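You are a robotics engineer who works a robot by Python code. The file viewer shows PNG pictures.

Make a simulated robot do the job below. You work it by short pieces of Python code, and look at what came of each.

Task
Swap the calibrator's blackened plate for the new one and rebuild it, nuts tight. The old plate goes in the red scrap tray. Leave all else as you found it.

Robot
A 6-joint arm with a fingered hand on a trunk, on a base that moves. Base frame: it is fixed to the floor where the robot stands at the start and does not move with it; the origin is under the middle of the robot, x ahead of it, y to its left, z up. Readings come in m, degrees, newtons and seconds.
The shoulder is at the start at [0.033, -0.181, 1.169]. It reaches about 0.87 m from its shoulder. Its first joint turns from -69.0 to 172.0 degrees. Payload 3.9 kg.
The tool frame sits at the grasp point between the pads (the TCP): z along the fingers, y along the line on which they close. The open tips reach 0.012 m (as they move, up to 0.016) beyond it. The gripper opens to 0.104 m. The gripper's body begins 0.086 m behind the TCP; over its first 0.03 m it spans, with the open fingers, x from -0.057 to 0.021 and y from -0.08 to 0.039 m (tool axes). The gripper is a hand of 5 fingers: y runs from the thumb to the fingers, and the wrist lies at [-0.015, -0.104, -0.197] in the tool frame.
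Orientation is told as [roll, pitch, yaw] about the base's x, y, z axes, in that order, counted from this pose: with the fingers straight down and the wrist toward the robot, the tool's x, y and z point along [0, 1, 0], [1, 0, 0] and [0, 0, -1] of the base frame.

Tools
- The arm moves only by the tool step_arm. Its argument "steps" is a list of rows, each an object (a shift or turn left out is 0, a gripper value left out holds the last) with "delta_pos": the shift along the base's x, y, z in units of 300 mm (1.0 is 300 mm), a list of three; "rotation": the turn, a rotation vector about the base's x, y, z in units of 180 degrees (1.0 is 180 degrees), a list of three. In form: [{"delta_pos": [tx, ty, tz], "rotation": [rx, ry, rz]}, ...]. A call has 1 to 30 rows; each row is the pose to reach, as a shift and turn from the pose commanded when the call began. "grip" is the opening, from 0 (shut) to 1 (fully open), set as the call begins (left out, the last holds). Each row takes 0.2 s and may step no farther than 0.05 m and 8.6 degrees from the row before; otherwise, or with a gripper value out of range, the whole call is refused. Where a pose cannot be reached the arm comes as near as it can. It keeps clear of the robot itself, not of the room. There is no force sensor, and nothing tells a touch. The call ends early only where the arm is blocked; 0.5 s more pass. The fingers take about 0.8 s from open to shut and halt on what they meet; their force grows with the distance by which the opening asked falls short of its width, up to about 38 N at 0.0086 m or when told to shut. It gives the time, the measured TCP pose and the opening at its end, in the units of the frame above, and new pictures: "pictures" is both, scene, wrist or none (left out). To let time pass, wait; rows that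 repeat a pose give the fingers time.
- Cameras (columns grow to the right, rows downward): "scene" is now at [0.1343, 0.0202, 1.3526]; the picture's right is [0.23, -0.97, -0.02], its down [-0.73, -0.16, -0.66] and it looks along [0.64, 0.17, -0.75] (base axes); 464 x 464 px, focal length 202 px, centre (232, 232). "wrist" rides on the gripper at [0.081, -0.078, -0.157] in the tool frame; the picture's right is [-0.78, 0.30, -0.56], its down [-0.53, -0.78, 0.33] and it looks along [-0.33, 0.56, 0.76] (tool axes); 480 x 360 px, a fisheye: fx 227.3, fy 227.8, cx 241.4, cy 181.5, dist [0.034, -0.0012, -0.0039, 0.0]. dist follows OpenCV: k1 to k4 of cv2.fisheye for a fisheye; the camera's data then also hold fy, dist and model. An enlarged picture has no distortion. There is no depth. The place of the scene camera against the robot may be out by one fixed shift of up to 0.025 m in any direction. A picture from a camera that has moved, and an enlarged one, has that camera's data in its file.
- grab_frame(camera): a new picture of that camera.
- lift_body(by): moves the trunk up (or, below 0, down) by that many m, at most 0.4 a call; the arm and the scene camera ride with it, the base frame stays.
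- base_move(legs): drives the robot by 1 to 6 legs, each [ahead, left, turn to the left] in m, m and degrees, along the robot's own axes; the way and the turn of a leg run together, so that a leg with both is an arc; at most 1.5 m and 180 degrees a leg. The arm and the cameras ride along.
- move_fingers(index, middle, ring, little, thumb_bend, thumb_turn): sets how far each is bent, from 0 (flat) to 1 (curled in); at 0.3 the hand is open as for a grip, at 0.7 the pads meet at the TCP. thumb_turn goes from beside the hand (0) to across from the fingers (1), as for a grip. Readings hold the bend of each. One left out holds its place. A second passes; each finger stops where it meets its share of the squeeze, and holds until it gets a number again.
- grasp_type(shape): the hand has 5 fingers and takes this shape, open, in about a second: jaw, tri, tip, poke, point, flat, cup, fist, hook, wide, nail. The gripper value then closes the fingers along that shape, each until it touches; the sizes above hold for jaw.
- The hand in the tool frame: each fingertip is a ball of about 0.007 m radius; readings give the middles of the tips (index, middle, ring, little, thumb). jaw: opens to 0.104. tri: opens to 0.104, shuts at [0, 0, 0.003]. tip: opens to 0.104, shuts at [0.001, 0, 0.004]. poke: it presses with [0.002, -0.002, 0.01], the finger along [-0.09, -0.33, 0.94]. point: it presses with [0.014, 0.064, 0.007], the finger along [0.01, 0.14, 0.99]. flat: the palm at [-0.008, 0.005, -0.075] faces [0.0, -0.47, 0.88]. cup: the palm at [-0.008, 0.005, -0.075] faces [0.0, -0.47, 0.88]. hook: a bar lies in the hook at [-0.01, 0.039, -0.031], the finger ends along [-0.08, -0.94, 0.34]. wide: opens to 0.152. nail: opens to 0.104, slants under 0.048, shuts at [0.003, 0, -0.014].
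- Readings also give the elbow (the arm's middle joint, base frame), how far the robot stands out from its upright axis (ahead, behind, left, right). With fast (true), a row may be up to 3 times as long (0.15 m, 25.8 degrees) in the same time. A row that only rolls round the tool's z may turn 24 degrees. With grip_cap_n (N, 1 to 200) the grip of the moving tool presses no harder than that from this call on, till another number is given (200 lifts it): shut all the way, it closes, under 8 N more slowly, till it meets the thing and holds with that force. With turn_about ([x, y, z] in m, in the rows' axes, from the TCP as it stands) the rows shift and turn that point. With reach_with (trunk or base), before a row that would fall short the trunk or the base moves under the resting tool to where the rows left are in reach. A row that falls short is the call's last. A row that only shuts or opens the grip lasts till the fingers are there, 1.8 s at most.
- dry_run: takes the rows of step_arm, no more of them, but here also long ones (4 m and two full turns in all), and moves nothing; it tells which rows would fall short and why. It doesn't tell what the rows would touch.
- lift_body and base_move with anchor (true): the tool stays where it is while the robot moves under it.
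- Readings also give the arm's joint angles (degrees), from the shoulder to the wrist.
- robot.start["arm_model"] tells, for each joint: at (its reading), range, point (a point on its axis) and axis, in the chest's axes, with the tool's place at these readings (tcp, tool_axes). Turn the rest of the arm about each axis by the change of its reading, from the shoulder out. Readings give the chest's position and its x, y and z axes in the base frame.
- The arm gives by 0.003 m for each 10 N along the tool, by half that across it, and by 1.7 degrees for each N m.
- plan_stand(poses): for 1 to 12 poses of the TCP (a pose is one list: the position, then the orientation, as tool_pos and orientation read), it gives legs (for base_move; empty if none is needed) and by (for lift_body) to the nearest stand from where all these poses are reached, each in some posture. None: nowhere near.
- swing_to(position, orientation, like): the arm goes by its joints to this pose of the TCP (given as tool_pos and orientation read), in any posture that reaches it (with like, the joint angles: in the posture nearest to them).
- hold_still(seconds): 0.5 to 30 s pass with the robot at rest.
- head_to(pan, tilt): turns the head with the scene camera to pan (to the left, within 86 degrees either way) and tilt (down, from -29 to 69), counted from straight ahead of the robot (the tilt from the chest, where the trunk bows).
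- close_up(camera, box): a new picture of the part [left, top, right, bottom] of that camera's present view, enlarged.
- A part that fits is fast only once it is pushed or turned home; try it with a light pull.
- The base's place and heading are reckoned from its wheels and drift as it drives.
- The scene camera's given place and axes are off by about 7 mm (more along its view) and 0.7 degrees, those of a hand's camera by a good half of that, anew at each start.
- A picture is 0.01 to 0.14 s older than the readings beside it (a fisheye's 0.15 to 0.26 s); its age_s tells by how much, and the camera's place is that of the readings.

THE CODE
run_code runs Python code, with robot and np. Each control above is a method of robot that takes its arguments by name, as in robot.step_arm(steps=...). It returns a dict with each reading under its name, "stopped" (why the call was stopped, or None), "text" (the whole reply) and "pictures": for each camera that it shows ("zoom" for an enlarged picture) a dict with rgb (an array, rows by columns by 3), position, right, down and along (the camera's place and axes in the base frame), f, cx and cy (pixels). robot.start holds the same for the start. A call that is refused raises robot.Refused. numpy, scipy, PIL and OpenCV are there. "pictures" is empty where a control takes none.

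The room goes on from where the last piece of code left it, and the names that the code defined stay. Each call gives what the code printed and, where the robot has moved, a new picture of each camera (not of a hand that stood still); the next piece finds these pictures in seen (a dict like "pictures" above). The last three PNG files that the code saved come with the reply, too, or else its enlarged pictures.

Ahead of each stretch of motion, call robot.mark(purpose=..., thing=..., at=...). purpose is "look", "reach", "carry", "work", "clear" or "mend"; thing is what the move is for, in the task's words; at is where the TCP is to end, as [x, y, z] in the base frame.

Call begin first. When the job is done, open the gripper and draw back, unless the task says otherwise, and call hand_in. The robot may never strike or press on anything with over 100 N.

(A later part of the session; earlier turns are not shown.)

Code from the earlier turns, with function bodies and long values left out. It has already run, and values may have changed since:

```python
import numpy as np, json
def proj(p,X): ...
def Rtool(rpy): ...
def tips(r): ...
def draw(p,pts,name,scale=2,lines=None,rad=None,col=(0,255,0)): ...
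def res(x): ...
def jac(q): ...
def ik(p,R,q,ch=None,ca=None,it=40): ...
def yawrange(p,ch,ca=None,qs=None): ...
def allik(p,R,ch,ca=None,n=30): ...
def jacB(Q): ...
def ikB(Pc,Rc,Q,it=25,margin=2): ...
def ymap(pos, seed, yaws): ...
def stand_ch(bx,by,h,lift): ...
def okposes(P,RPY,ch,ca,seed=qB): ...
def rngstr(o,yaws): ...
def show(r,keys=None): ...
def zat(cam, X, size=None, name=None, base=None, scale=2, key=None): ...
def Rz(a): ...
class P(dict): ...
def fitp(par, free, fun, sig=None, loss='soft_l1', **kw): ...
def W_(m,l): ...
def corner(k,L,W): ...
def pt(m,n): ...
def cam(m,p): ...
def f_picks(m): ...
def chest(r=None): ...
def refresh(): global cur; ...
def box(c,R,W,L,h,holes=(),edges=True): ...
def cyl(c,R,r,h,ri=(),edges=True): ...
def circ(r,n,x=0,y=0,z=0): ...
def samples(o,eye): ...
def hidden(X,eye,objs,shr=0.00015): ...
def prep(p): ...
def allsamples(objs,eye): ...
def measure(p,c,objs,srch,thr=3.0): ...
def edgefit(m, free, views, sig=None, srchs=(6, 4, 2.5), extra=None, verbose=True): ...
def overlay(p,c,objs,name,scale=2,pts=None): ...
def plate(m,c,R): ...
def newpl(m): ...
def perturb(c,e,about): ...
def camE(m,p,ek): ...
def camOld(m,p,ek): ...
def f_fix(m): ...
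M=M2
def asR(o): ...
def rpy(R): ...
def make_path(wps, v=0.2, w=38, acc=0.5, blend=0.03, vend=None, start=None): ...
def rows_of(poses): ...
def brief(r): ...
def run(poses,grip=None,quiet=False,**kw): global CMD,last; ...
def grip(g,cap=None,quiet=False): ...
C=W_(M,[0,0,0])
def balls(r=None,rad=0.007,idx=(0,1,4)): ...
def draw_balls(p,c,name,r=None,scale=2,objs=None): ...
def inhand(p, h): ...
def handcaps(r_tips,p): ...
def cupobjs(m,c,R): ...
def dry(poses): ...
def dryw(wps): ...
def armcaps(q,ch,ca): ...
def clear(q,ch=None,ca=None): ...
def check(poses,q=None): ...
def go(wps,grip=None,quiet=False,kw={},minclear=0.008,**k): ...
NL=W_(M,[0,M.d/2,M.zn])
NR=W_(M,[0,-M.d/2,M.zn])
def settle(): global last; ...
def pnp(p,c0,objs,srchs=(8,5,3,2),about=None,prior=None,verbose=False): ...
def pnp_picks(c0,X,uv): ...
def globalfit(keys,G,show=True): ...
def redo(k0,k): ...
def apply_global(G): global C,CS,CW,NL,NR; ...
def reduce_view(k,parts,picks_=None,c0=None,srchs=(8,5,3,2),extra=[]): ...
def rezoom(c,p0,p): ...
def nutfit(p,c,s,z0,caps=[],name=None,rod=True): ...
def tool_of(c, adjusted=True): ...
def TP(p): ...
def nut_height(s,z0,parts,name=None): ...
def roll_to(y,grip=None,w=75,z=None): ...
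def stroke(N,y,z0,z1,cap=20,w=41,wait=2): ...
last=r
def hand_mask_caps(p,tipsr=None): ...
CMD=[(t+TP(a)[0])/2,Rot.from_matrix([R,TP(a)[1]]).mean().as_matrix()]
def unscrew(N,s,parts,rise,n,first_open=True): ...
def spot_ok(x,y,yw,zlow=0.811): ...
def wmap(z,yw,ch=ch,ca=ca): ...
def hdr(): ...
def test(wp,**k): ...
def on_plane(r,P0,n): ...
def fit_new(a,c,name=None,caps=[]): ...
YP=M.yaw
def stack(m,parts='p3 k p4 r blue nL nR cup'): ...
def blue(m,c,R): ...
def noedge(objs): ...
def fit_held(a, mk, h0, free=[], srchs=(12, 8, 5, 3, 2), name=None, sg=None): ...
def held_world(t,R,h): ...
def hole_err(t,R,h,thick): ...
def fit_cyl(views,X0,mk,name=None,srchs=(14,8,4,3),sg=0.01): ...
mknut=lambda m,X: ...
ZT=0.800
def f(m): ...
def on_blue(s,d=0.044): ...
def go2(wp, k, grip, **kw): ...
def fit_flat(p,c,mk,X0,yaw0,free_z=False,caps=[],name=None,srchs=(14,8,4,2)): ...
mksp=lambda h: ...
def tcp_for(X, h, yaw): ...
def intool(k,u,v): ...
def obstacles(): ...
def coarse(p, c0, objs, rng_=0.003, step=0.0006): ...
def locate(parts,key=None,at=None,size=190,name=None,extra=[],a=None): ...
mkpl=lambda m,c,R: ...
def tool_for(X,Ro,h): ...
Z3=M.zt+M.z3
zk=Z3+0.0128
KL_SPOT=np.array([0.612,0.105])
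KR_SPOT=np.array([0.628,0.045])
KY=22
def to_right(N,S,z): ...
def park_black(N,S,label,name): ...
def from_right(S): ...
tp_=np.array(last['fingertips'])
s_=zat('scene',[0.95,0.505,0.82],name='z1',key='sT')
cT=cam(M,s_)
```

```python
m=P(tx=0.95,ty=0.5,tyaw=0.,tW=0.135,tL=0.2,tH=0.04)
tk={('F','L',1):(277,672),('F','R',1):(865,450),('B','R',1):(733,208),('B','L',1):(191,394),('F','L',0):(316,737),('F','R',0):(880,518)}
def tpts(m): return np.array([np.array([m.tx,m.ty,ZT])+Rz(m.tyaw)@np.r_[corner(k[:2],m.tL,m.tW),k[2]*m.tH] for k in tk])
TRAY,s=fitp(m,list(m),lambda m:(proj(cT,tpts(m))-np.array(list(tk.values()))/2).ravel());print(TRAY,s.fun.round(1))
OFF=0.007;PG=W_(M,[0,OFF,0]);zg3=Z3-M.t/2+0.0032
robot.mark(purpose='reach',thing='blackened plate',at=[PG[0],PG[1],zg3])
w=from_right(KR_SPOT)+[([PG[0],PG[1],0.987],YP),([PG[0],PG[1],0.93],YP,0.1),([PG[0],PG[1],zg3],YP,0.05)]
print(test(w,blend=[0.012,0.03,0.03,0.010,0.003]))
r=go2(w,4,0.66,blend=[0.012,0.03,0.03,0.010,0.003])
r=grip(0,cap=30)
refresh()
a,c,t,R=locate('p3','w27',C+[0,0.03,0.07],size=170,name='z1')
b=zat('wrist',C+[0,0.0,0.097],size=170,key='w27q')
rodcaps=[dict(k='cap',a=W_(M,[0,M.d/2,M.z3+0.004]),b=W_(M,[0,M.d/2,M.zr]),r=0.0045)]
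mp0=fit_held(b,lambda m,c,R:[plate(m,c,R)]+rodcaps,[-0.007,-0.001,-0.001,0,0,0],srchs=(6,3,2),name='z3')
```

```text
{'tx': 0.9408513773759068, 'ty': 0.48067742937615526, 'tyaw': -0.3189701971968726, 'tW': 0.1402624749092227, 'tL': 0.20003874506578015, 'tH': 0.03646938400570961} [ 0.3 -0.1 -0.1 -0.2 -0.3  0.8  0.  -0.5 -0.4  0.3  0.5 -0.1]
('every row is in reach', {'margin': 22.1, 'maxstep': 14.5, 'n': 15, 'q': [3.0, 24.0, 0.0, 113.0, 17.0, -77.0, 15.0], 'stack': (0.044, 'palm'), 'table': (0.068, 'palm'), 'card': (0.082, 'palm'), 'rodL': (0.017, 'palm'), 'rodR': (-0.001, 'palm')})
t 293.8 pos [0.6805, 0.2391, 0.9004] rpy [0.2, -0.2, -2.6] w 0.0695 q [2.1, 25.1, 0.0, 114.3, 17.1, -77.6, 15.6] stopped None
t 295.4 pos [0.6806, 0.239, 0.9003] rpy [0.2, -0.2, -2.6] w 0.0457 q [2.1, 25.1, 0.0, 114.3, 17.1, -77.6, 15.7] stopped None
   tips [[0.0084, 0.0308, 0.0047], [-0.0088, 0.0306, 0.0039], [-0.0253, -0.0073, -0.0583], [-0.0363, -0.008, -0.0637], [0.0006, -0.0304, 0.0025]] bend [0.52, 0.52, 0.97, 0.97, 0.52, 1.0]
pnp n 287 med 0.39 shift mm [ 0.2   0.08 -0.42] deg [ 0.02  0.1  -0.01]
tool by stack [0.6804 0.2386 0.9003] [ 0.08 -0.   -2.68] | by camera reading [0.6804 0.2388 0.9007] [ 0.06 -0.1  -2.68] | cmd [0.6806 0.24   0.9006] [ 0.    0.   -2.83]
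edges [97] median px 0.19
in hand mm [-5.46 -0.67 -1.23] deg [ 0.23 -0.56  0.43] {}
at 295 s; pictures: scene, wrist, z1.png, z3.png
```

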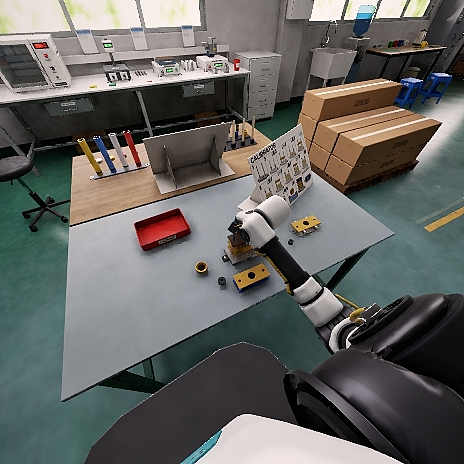

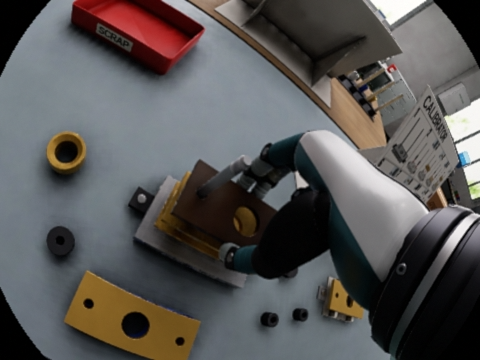

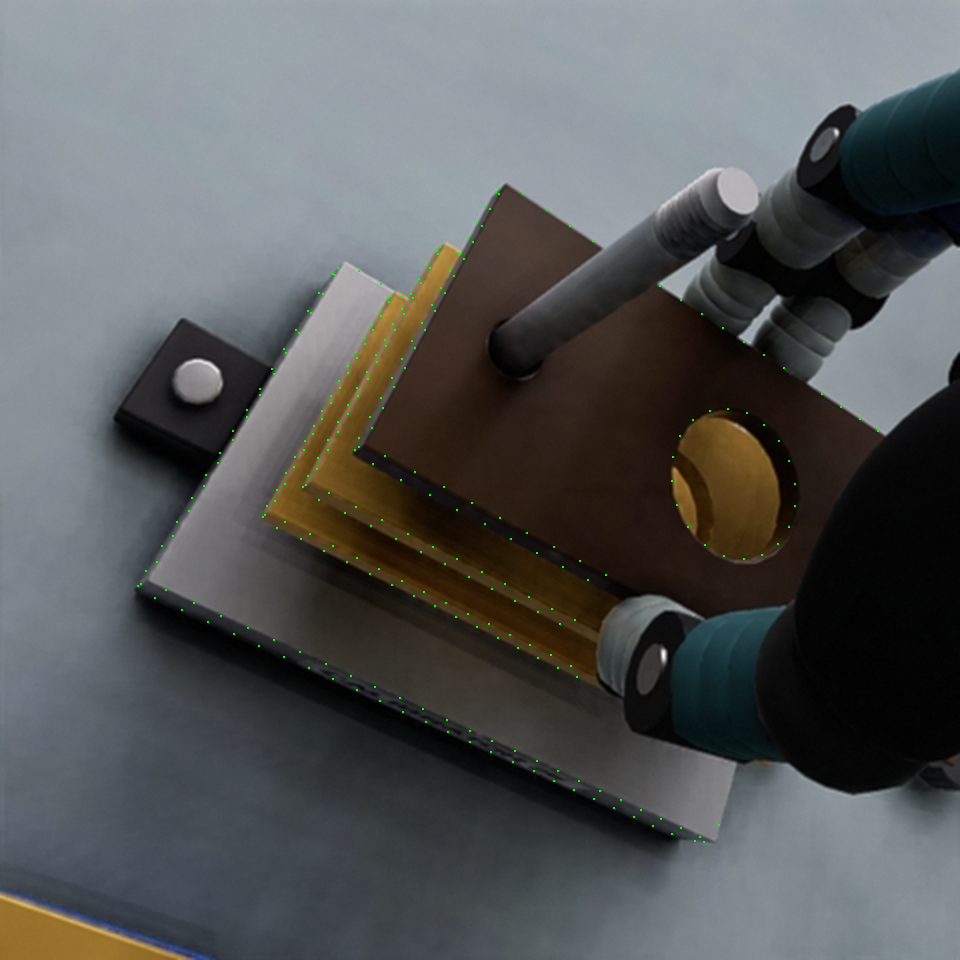

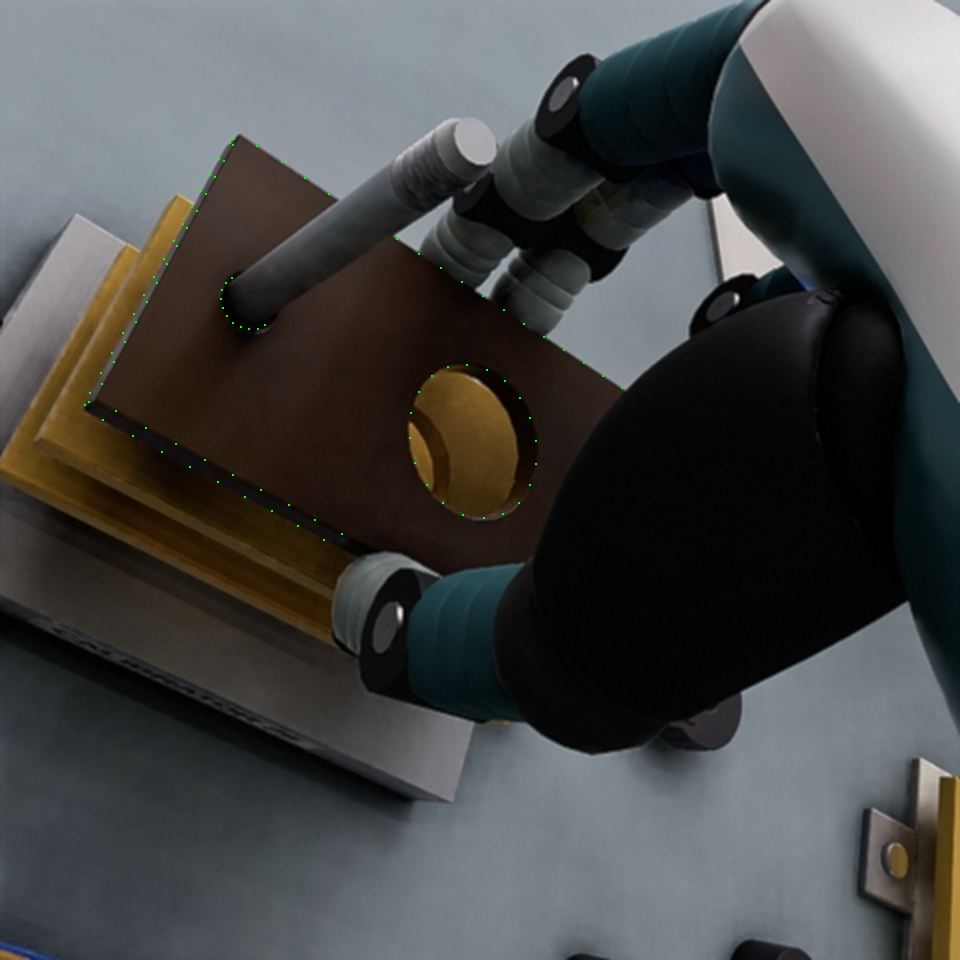

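```python
TT=np.array([0.940,0.470,0.8155])
robot.mark(purpose='carry',thing='blackened plate',at=TT.tolist())
r=go([([PG[0],PG[1],0.979],YP,0.04)]);print(r['fingertips'])
settle();refresh()
b=zat('wrist',CMD[0]+[0,-0.008,0],size=170,key='w28p')
mp=fit_held(b,mkpl,mp0.h,srchs=(10,6,3,2),name='z1')
a,c,t,R=locate('','w28',C+[0,0.03,0.06],size=170,extra=noedge(mkpl(M,*inhand(b,mp.h))),name='z3')
hole_err(t,R,mp.h,M.t)
s_=zat('scene',C+[0,0,0.12],name='z2',key='s28')
```

```text
t 298.1 pos [0.681, 0.2377, 0.9797] rpy [0.2, -0.3, -2.6] w 0.0401 q [7.4, 31.5, 0.0, 122.6, 23.3, -89.4, 21.0] stopped None
[[0.0076, 0.0302, 0.0041], [-0.0101, 0.0302, 0.0042], [-0.0251, -0.005, -0.0646], [-0.0372, -0.0059, -0.0705], [0.0006, -0.0304, 0.0025]]
edges [106] median px 0.32
in hand mm [-5.94 -0.3  -0.58] deg [0.36 1.12 0.4 ] {}
pnp n 263 med 0.33 shift mm [-0.25 -0.15 -0.56] deg [ 0.23 -0.34  0.02]
tool by stack [0.6791 0.2376 0.9792] [ 0.25 -0.4  -2.71] | by camera reading [0.6795 0.2375 0.9799] [ 0.01 -0.07 -2.73] | cmd [0.6806 0.24   0.979 ] [ 0.    0.   -2.83]
holes against rod tips, mm: L [-1.48 -1.31 13.11] R [-1.92 -1.28 10.9 ] plate rpy [ 1.37 -0.03 -3.1 ]
at 299 s; pictures: scene, wrist, z1.png, z3.png, z2.png
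```

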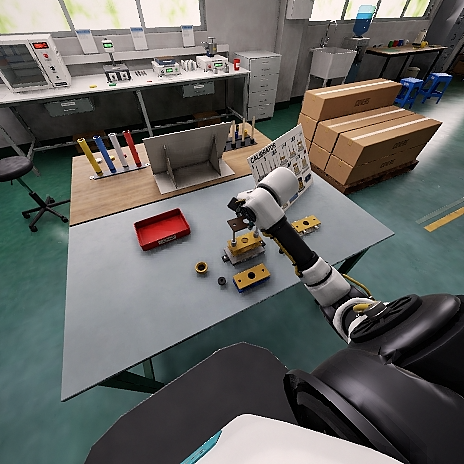

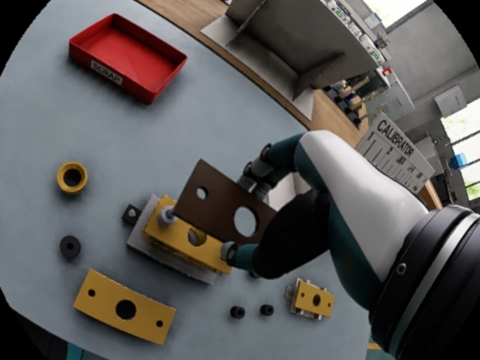

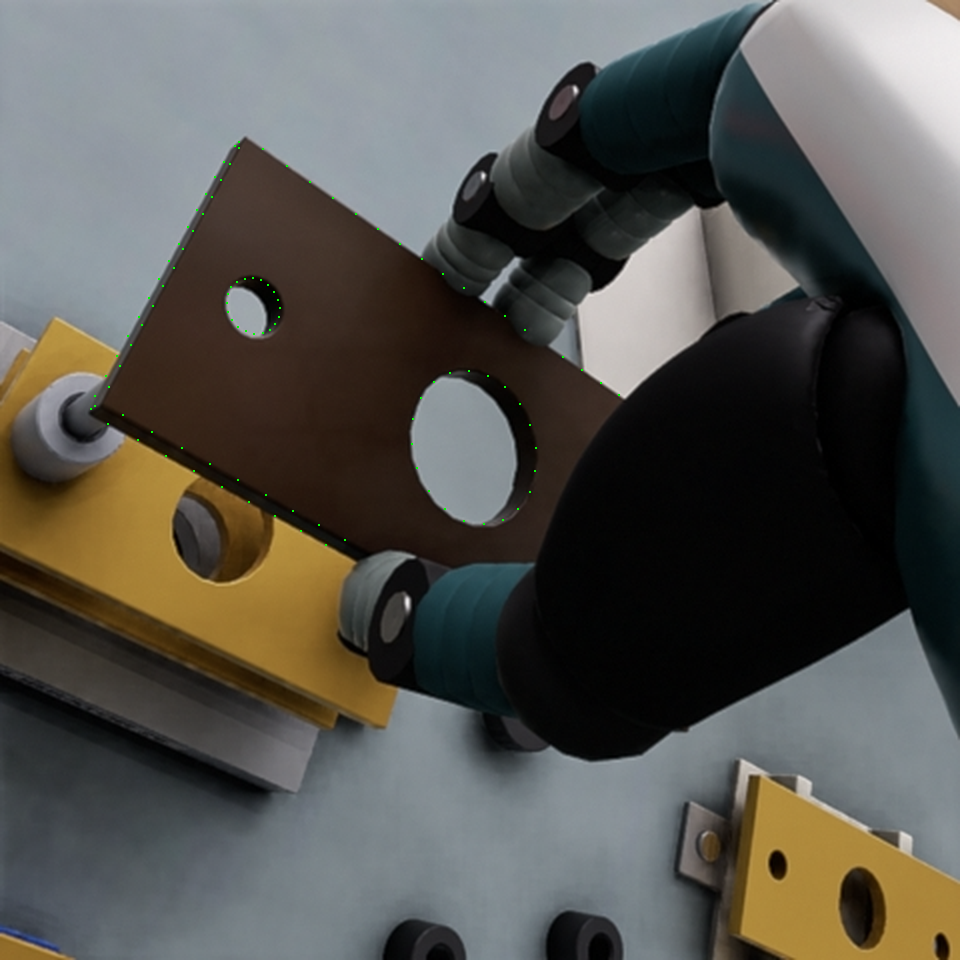

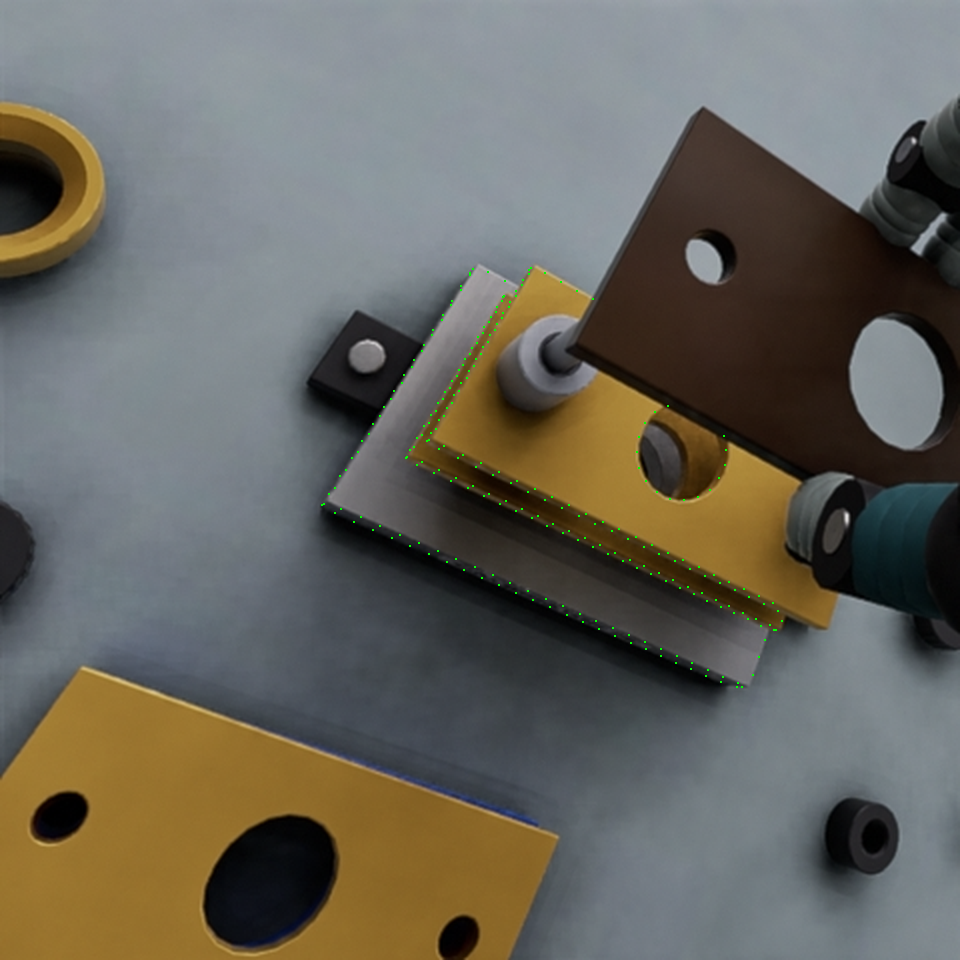

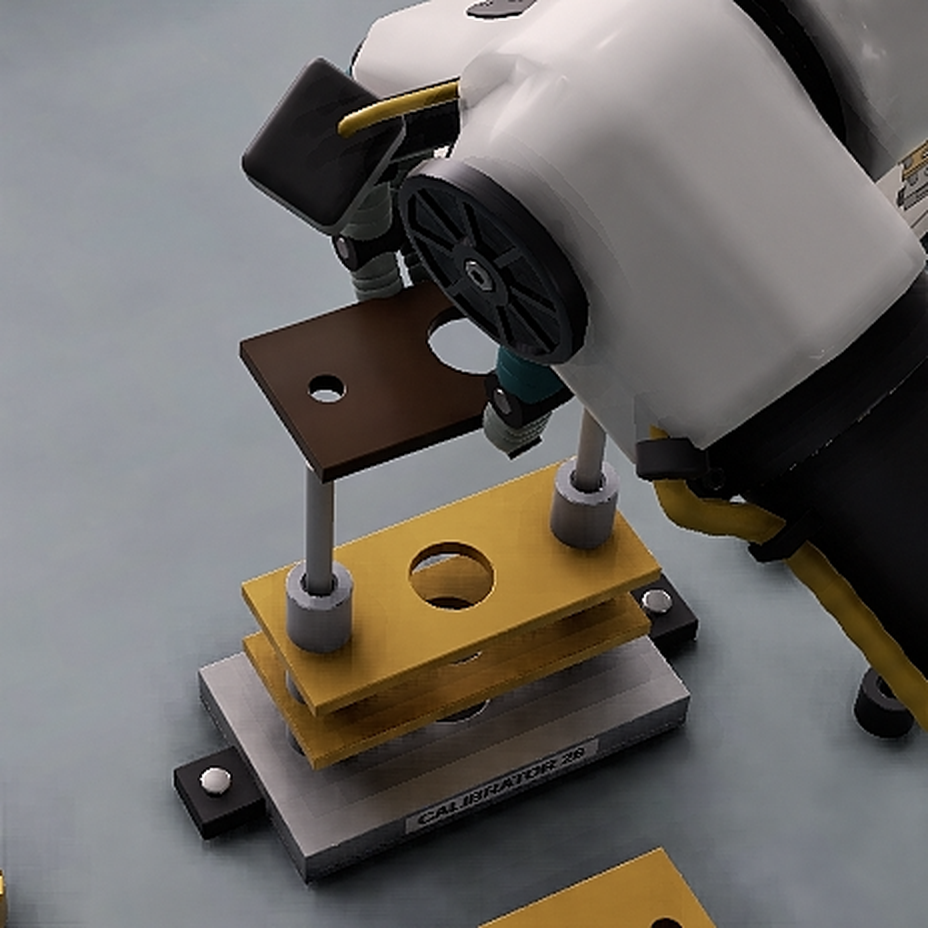

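```python
STACK_H=M.z3-M.t
for z in (0.94,0.96,0.98):
  for x in (0.93,0.94):
    w=[([0.72,0.26,0.99],YP),([0.83,0.38,0.99],0),([x,0.47,z],0)]
    print(x,z,test(w,blend=0.04,v=0.18,acc=0.35))
```

```text
0.93 0.94 ('every row is in reach', {'margin': 12.2, 'maxstep': 11.5, 'n': 13, 'q': [57.0, -11.0, 0.0, 38.0, -14.0, -58.0, 14.0], 'stack': (0.13, 'palm'), 'table': (0.162, 'upper'), 'card': (0.143, 'palm'), 'rodL': (0.074, 'palm'), 'rodR': (0.07, 'palm')})
0.94 0.94 ('every row is in reach', {'margin': 12.6, 'maxstep': 13.1, 'n': 13, 'q': [61.0, -10.0, 0.0, 30.0, -14.0, -54.0, 15.0], 'stack': (0.13, 'palm'), 'table': (0.162, 'upper'), 'card': (0.143, 'palm'), 'rodL': (0.074, 'palm'), 'rodR': (0.07, 'palm')})
0.93 0.96 ('every row is in reach', {'margin': 12.0, 'maxstep': 11.9, 'n': 12, 'q': [57.0, -11.0, 0.0, 41.0, -14.0, -61.0, 13.0], 'stack': (0.131, 'palm'), 'table': (0.162, 'upper'), 'card': (0.143, 'palm'), 'rodL': (0.075, 'palm'), 'rodR': (0.07, 'palm')})
0.94 0.96 ('every row is in reach', {'margin': 12.4, 'maxstep': 12.3, 'n': 13, 'q': [60.0, -11.0, 0.0, 34.0, -14.0, -58.0, 14.0], 'stack': (0.13, 'palm'), 'table': (0.162, 'upper'), 'card': (0.143, 'palm'), 'rodL': (0.074, 'palm'), 'rodR': (0.07, 'palm')})
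0.93 0.98 ('every row is in reach', {'margin': 11.8, 'maxstep': 11.3, 'n': 12, 'q': [58.0, -11.0, 0.0, 43.0, -14.0, -65.0, 12.0], 'stack': (0.131, 'palm'), 'table': (0.162, 'upper'), 'card': (0.143, 'palm'), 'rodL': (0.075, 'palm'), 'rodR': (0.07, 'palm')})
0.94 0.98 ('every row is in reach', {'margin': 12.2, 'maxstep': 11.6, 'n': 13, 'q': [61.0, -11.0, 0.0, 37.0, -13.0, -62.0, 13.0], 'stack': (0.13, 'palm'), 'table': (0.162, 'upper'), 'card': (0.143, 'palm'), 'rodL': (0.074, 'palm'), 'rodR': (0.07, 'palm')})
at 299 s; pictures: scene, wrist
```

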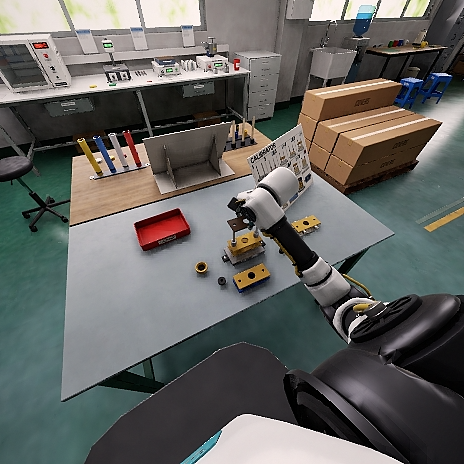

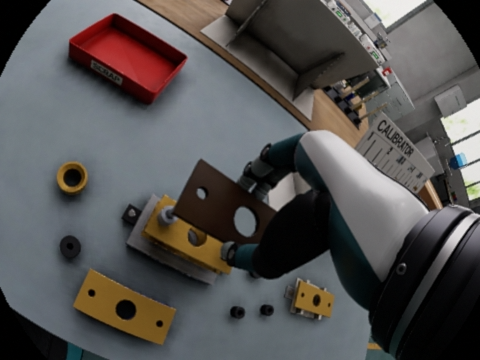

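```python
w=[([0.72,0.26,0.99],YP),([0.83,0.38,0.99],0),([0.938,0.47,0.965],0)]
r=go(w,blend=0.04,v=0.18,acc=0.35)
r=robot.lift_body(by=-0.115);show(r);last=r
CMD[0]=CMD[0]+[0,0,-0.115]
settle();refresh()
b=zat('wrist',CMD[0]+[0,-0.008,0],size=170)
mp=fit_held(b,mkpl,mp.h,srchs=(10,6,3,2))
b=zat('wrist',[0.941,0.48,0.82],size=260);draw(cam(M,b)|{'rgb':b['rgb']},tpts(TRAY),'z1')
s_=zat('scene',[0.94,0.48,0.84],size=90,name='z2');print(TP(b)[0],rpy(TP(b)[1]))
```

```text
t 302.3 pos [0.9392, 0.4681, 0.9649] rpy [0.1, 0.2, 0.1] w 0.04 q [58.6, -10.7, 0.0, 39.2, -13.4, -61.3, 12.9] stopped None
time: 304.3
tool_pos: [0.9389, 0.47, 0.8531]
orientation: [0.2, -0.1, 0.2]
gripper_width: 0.04
shape: tri
bend: [0.52, 0.52, 1.0, 1.0, 0.55, 1.0]
fingertips: [[0.0076, 0.0302, 0.0041], [-0.0101, 0.0302, 0.0042], [-0.0251, -0.005, -0.0646], [-0.0372, -0.0059, -0.0705], [0.0006, -0.0304, 0.0025]]
joint angles: [57.4, -11.7, 0.0, 51.0, -14.1, -67.5, 11.1]
elbow: [0.5275, 0.4556, 0.9981]
trunk travel left (down, up): [-0.28, 0.177]
robot x, y, heading: [0.2087, 0.5527, 3.0]
stands out: [0.785, 0.306, 0.285, 0.287]
chest position: [0.208, 0.5521, 1.1746]
chest axes: [[0.9948, 0.0546, -0.0861], [-0.0547, 0.9985, 0.0015], [0.0861, 0.0033, 0.9963]]
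head pan, tilt: [-32.0, 48.0]
edges [106] median px 0.20
in hand mm [-6.2   0.11  0.09] deg [-0.69  3.38 -0.02] {}
[0.9371 0.4688 0.8494] [ 0.1544 -0.0233  0.1211]
at 305 s; pictures: scene, wrist, z1.png, z2.png
```

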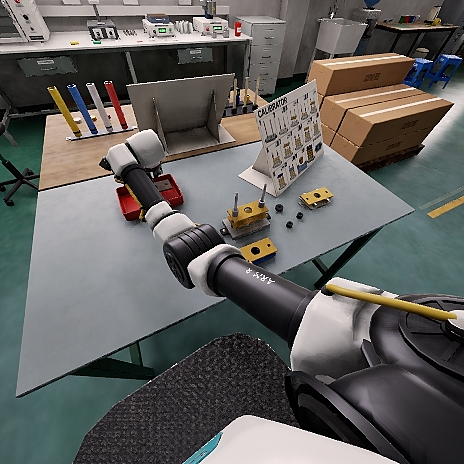

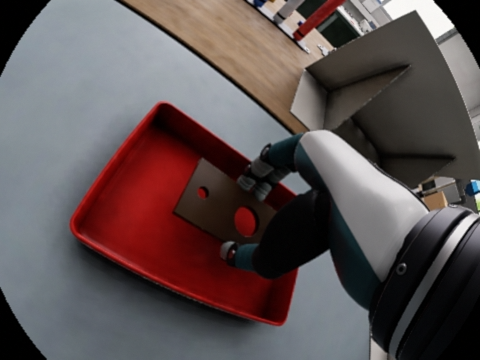

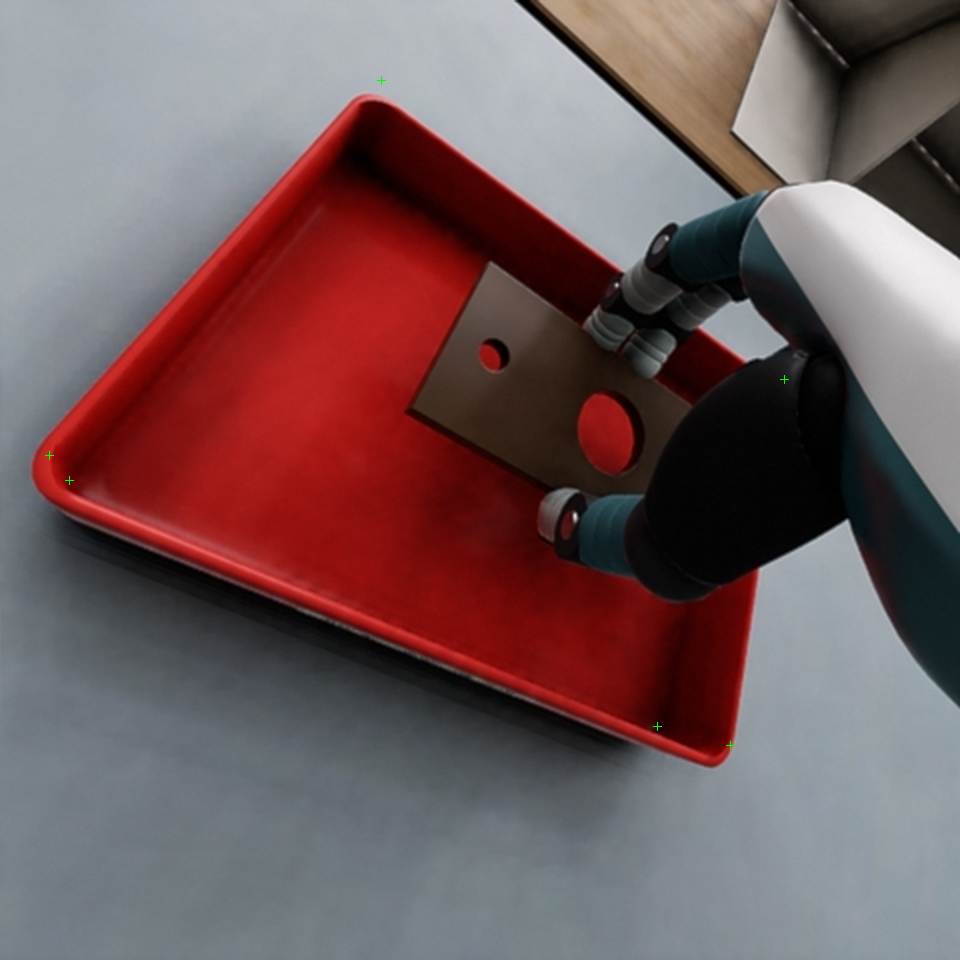

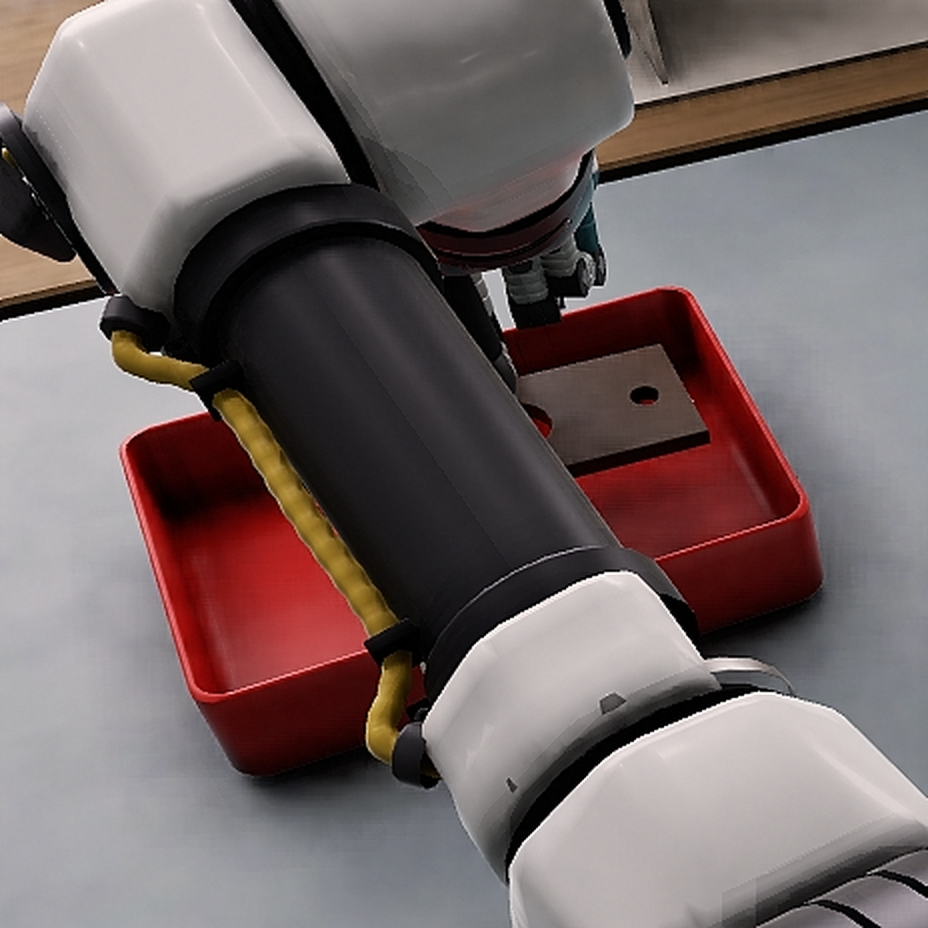

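```python
ps=make_path([([0.936,0.472,0.83],0,0.08),([0.936,0.472,0.816],0,0.04)],blend=0.004);d=dry(ps);print(d);assert 'every' in d
r=run(ps)
robot.mark(purpose='clear',thing='blackened plate',at=[0.936,0.472,0.965])
r=grip(0.60)
refresh();b=zat('wrist',[0.941,0.48,0.82],size=240,name='z1')
```

```text
every row is in reach
t 306.0 pos [0.9351, 0.4714, 0.8179] rpy [0.2, 0.2, 0.1] w 0.04 q [55.6, -11.7, 0.0, 47.6, -14.8, -62.6, 12.2] stopped None
t 307.4 pos [0.9355, 0.4714, 0.8182] rpy [0.2, 0.2, 0.1] w 0.0623 q [55.8, -11.6, 0.0, 47.2, -14.8, -62.4, 12.2] stopped None
   tips [[0.0077, 0.0383, 0.0039], [-0.0089, 0.0379, 0.0032], [-0.0245, -0.007, -0.0589], [-0.0367, -0.0089, -0.0643], [0.0, -0.0398, 0.0026]] bend [0.46, 0.46, 0.97, 0.98, 0.47, 0.99]
at 307 s; pictures: scene, wrist, z1.png
```

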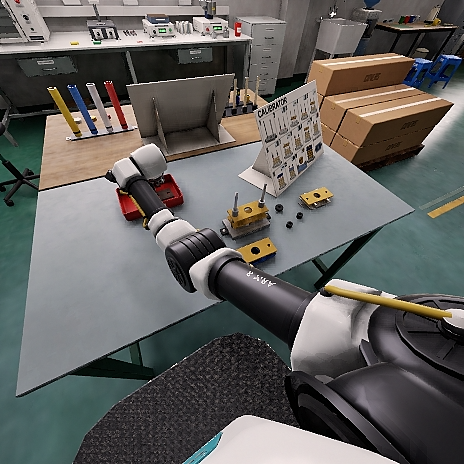

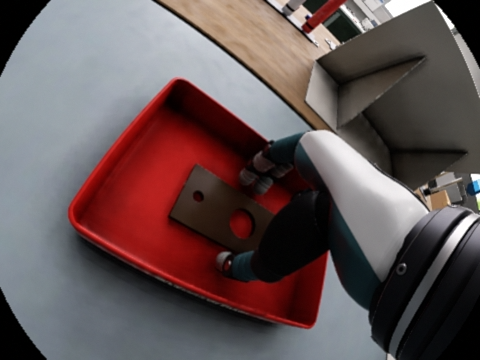

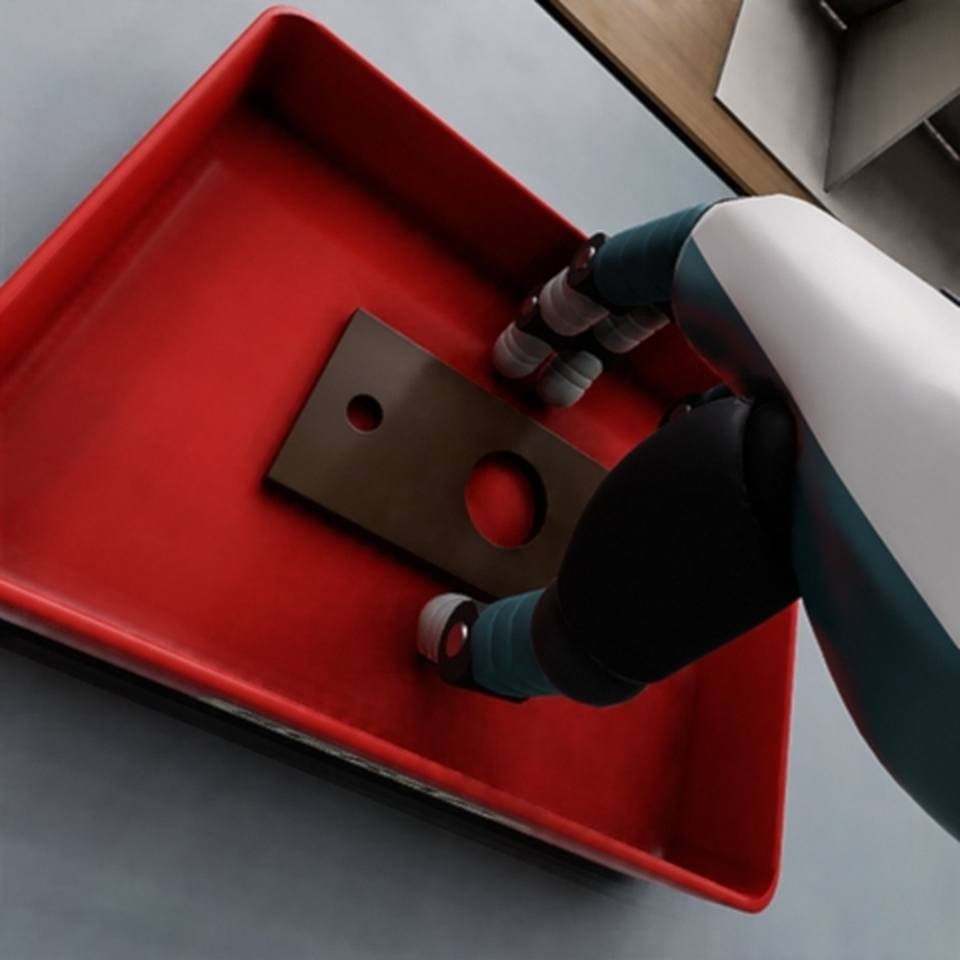

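```python
r=robot.lift_body(by=0.115);brief(r);last=r;print(r['chest position'],r['trunk travel left (down, up)'])
CMD[0]=CMD[0]+[0,0,0.115];print(CMD[0])
assert np.linalg.norm(CMD[0]-r['tool_pos'])<0.006
NP=np.array([M.nx,M.ny,M.zt+M.nz]);OFF=0.0055
PN=NP+Rz(M.nyaw)@[0,OFF,0]
robot.mark(purpose='reach',thing='new plate',at=PN.tolist())
w=[([0.84,0.39,0.99],0),([0.735,0.22,0.995],YP),([0.708,0.08,0.975],YP),([0.685,-0.03,0.915],YP),([PN[0],PN[1],0.865],YP),([PN[0],PN[1],0.845],YP,0.08)]
print(test(w,blend=[0.04,0.04,0.04,0.03,0.008]))
r=go(w,blend=[0.04,0.04,0.04,0.03,0.008],grip=0.66)
settle();refresh()
b=zat('wrist',NP,size=150,key='w29')
X,yN=fit_flat(b,cam(M,b),plate,NP,M.nyaw,free_z=True,caps=hand_mask_caps(b),name='z1');print(TP(b)[0],rpy(TP(b)[1]),CMD[0])
s_=zat('scene',C+[0,0,0.09],name='z2',key='s29')
```

```text
t 309.4 pos [0.9351, 0.4708, 0.9293] rpy [0.2, 0.4, 0.1] w 0.0624 q [57.9, -10.7, 0.0, 34.1, -14.2, -55.7, 14.4] stopped None
[0.1876, 0.5509, 1.2926] [-0.395, 0.062]
[0.936 0.472 0.931]
('every row is in reach', {'margin': 12.8, 'maxstep': 14.2, 'n': 20, 'q': [10.0, 55.0, 0.0, 62.0, 68.0, -48.0, -23.0], 'stack': (0.14, 'palm'), 'table': (0.088, 'palm'), 'card': (0.071, 'palm'), 'rodL': (0.105, 'palm'), 'rodR': (0.086, 'palm')})
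t 314.4 pos [0.6656, -0.0624, 0.8449] rpy [0.1, -0.1, -2.4] w 0.0672 q [7.7, 56.0, 0.0, 64.9, 68.2, -47.4, -20.6] stopped None
edges [76] median px 0.20
flat [ 0.6608 -0.0649] 0.8379 -3.03
[ 0.6657 -0.0628  0.8447] [ 0.0157 -0.0746 -2.4559] [ 0.666  -0.0623  0.845 ]
at 315 s; pictures: scene, wrist, z1.png, z2.png
```

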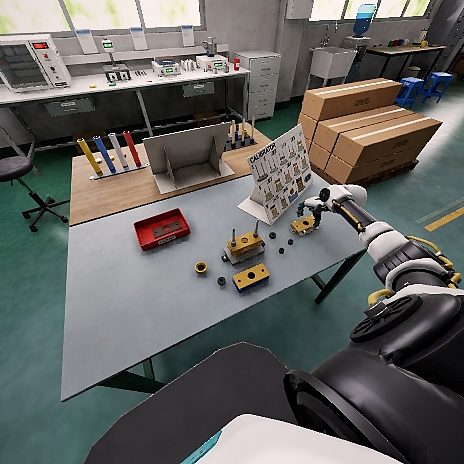

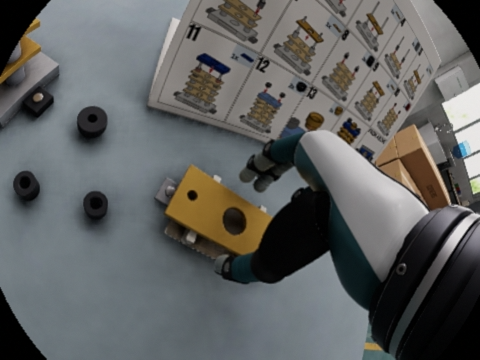

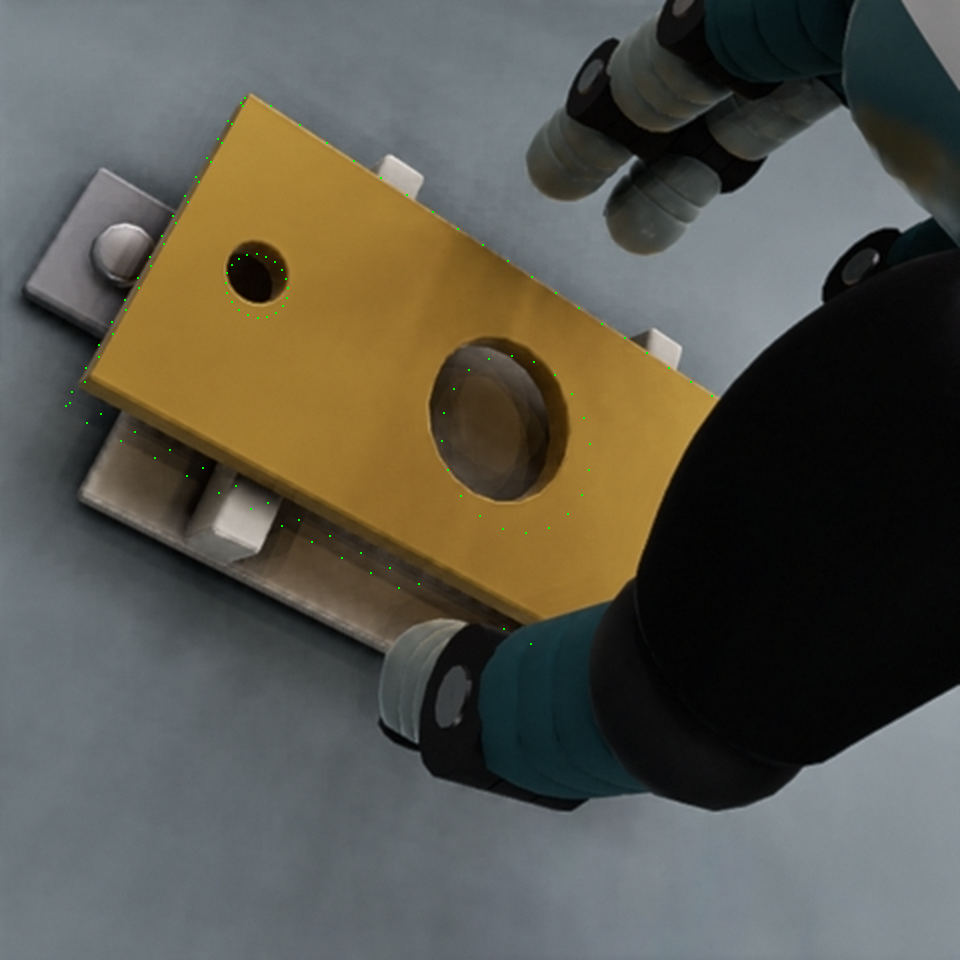

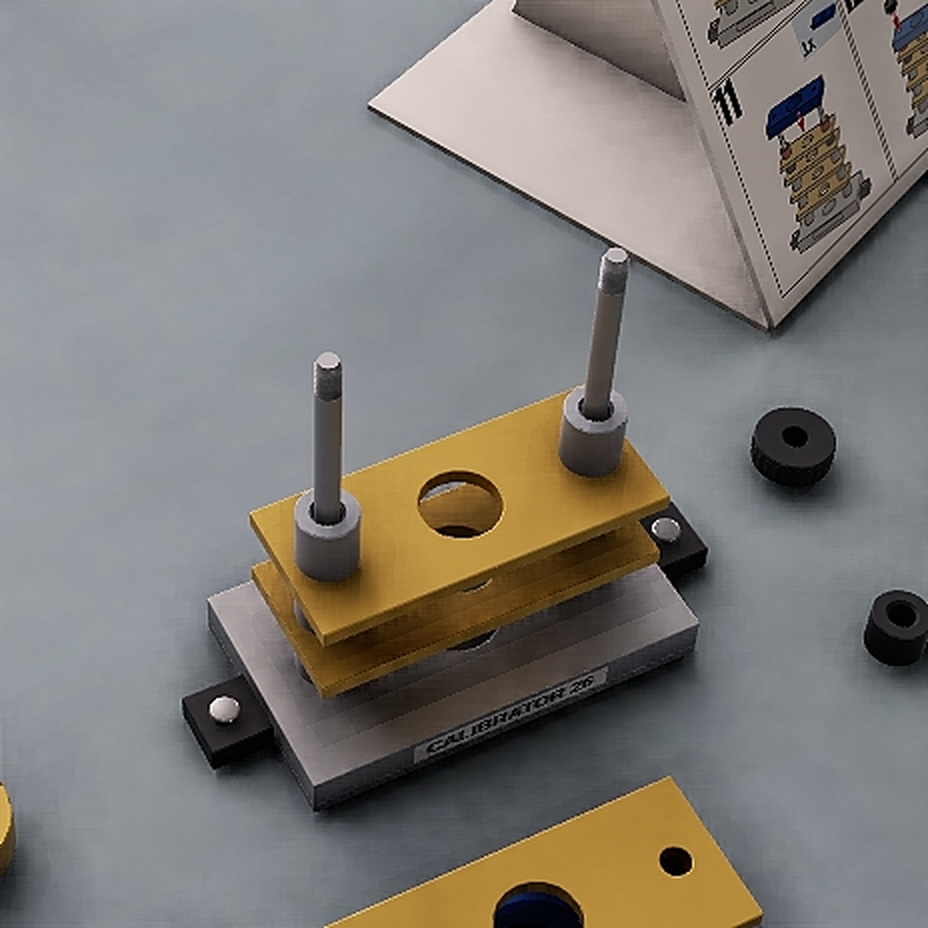

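```python
m=P(M);pk=dict(new_BL=(251,94),new_FL=(90,377),new_hL=(257,272),new_hC=(499,420));cb=cam(M,b)
m,s=fitp(m,['nx','ny','nyaw','nz'],lambda m:(proj(cb,np.array([pt(m,n) for n in pk]))-np.array(list(pk.values()))/2).ravel());print('new',m.nx,m.ny,m.nyaw,m.nz+M.zt,s.fun.round(1))
X,yN=fit_flat(b,cb,plate,[m.nx,m.ny,M.zt+m.nz],m.nyaw,free_z=True,caps=hand_mask_caps(b),name='z1',srchs=(3,2,2))
X2,yN2=fit_flat(b,cb,plate,[m.nx,m.ny,0.8227],m.nyaw,free_z=False,caps=hand_mask_caps(b),srchs=(4,3,2))
s_=zat('scene',NP,name='z2')
```

```text
new 0.66852220779357 -0.06711838223928313 -3.0266396226507832 0.8251668551584121 [-0.2  0.3 -0.2 -0.6 -0.   0.5  0.5 -0.2]
edges [121] median px 0.29
flat [ 0.6685 -0.0669] 0.8259 -2.85
edges [115] median px 0.55
flat [ 0.6697 -0.0675] 0.8227 -2.9
at 315 s; pictures: z1.png, z2.png
```

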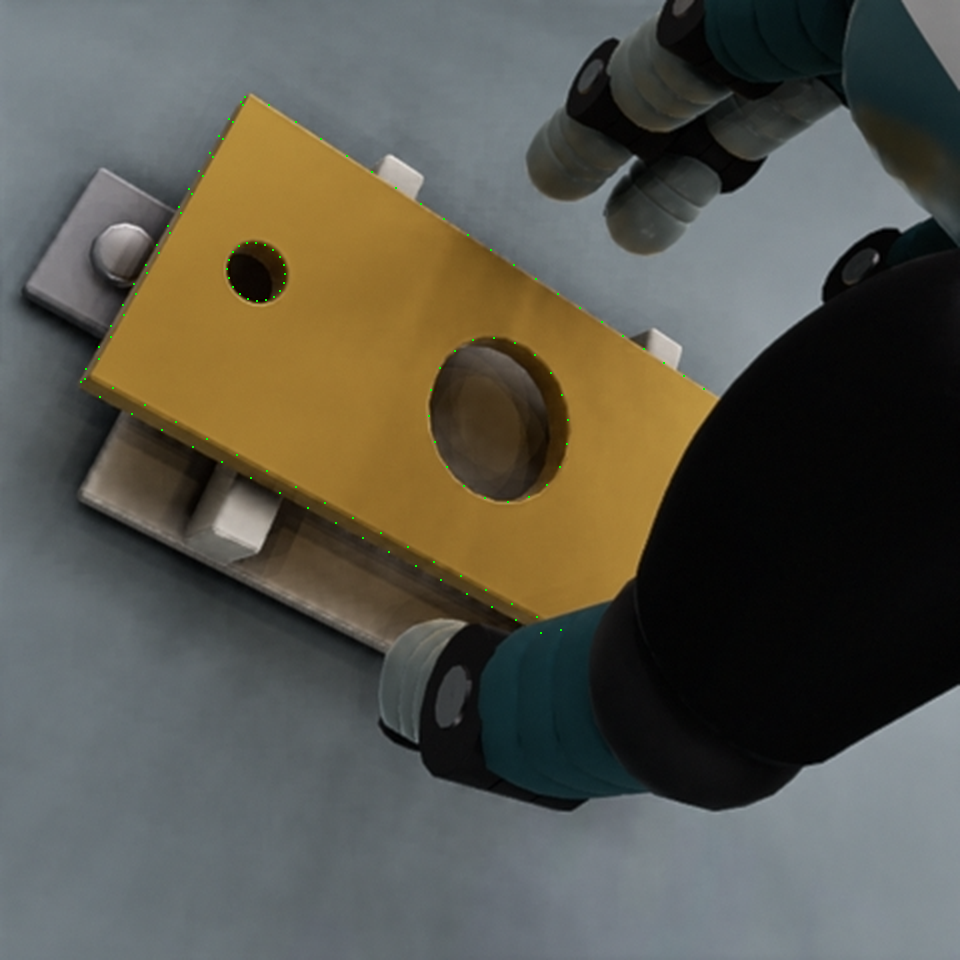

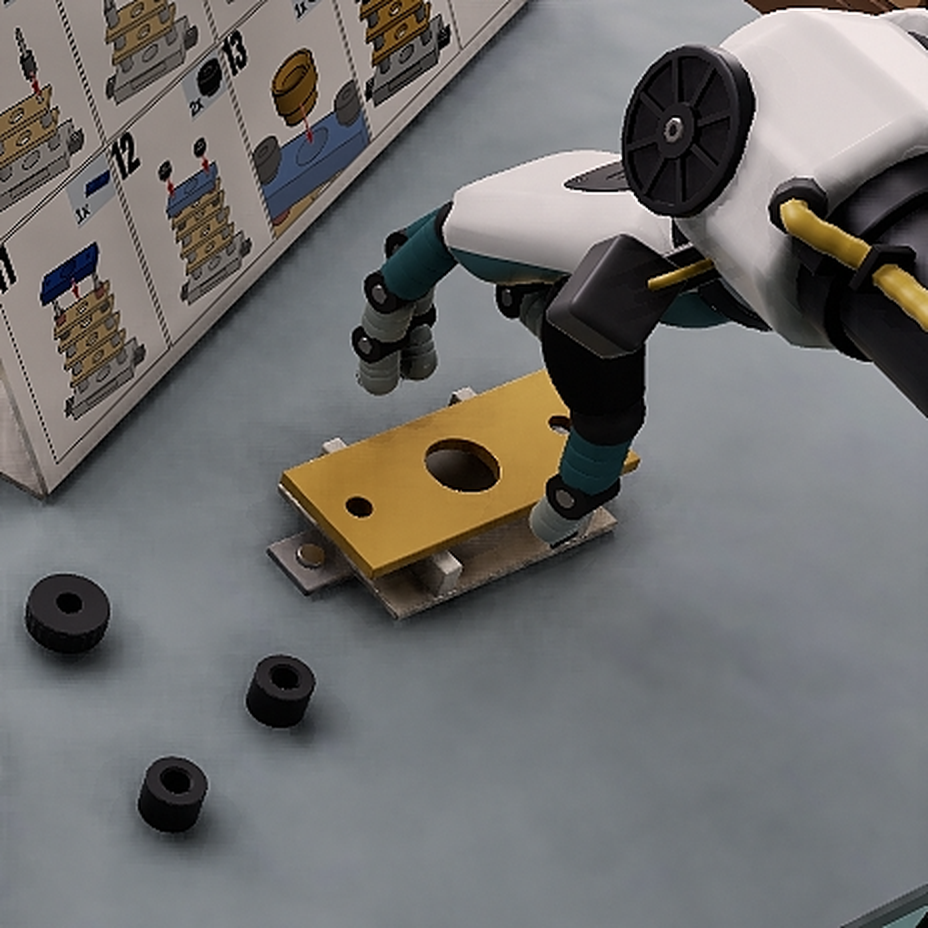

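```python
NP=np.array([0.6692,-0.0673,0.824]);PN=NP+Rz(-2.9)@[0.0005,OFF+0.0004,-0.0012]
r=go([(PN+[0,0,0.008],-3.2,0.06),(PN,-3.2,0.04)],blend=0.003)
settle();refresh()
b=zat('wrist',CMD[0]+[0,-0.008,0],size=170,key='w30p')
def coarse_h(a,mk,h,rng_=0.003):
    c=cam(M,a);t,R=TP(a);objs=mk(M,*inhand(a,np.array(h,float)))+hand_mask_caps(a)
    c2=coarse(a,c,objs,rng_);h=np.array(h,float);h[:3]-=R.T@(c2['position']-c['position']);return h
mp0=fit_held(b,mkpl,coarse_h(b,mkpl,[-0.0055,-0.0005,-0.0015,0,0,0]),srchs=(4,3,2),name='z1',sg=np.r_[[0.004]*3,0.003,0.003,0.05])
```

```text
t 315.9 pos [0.6703, -0.0625, 0.8243] rpy [0.2, -0.1, -2.9] w 0.0672 q [11.9, 52.4, 0.0, 59.3, 66.3, -47.3, -24.6] stopped None
edges [118] median px 0.27
in hand mm [-4.37 -1.2  -2.26] deg [-0.    0.04 -0.22] {}
at 316 s; pictures: scene, wrist, z1.png
```

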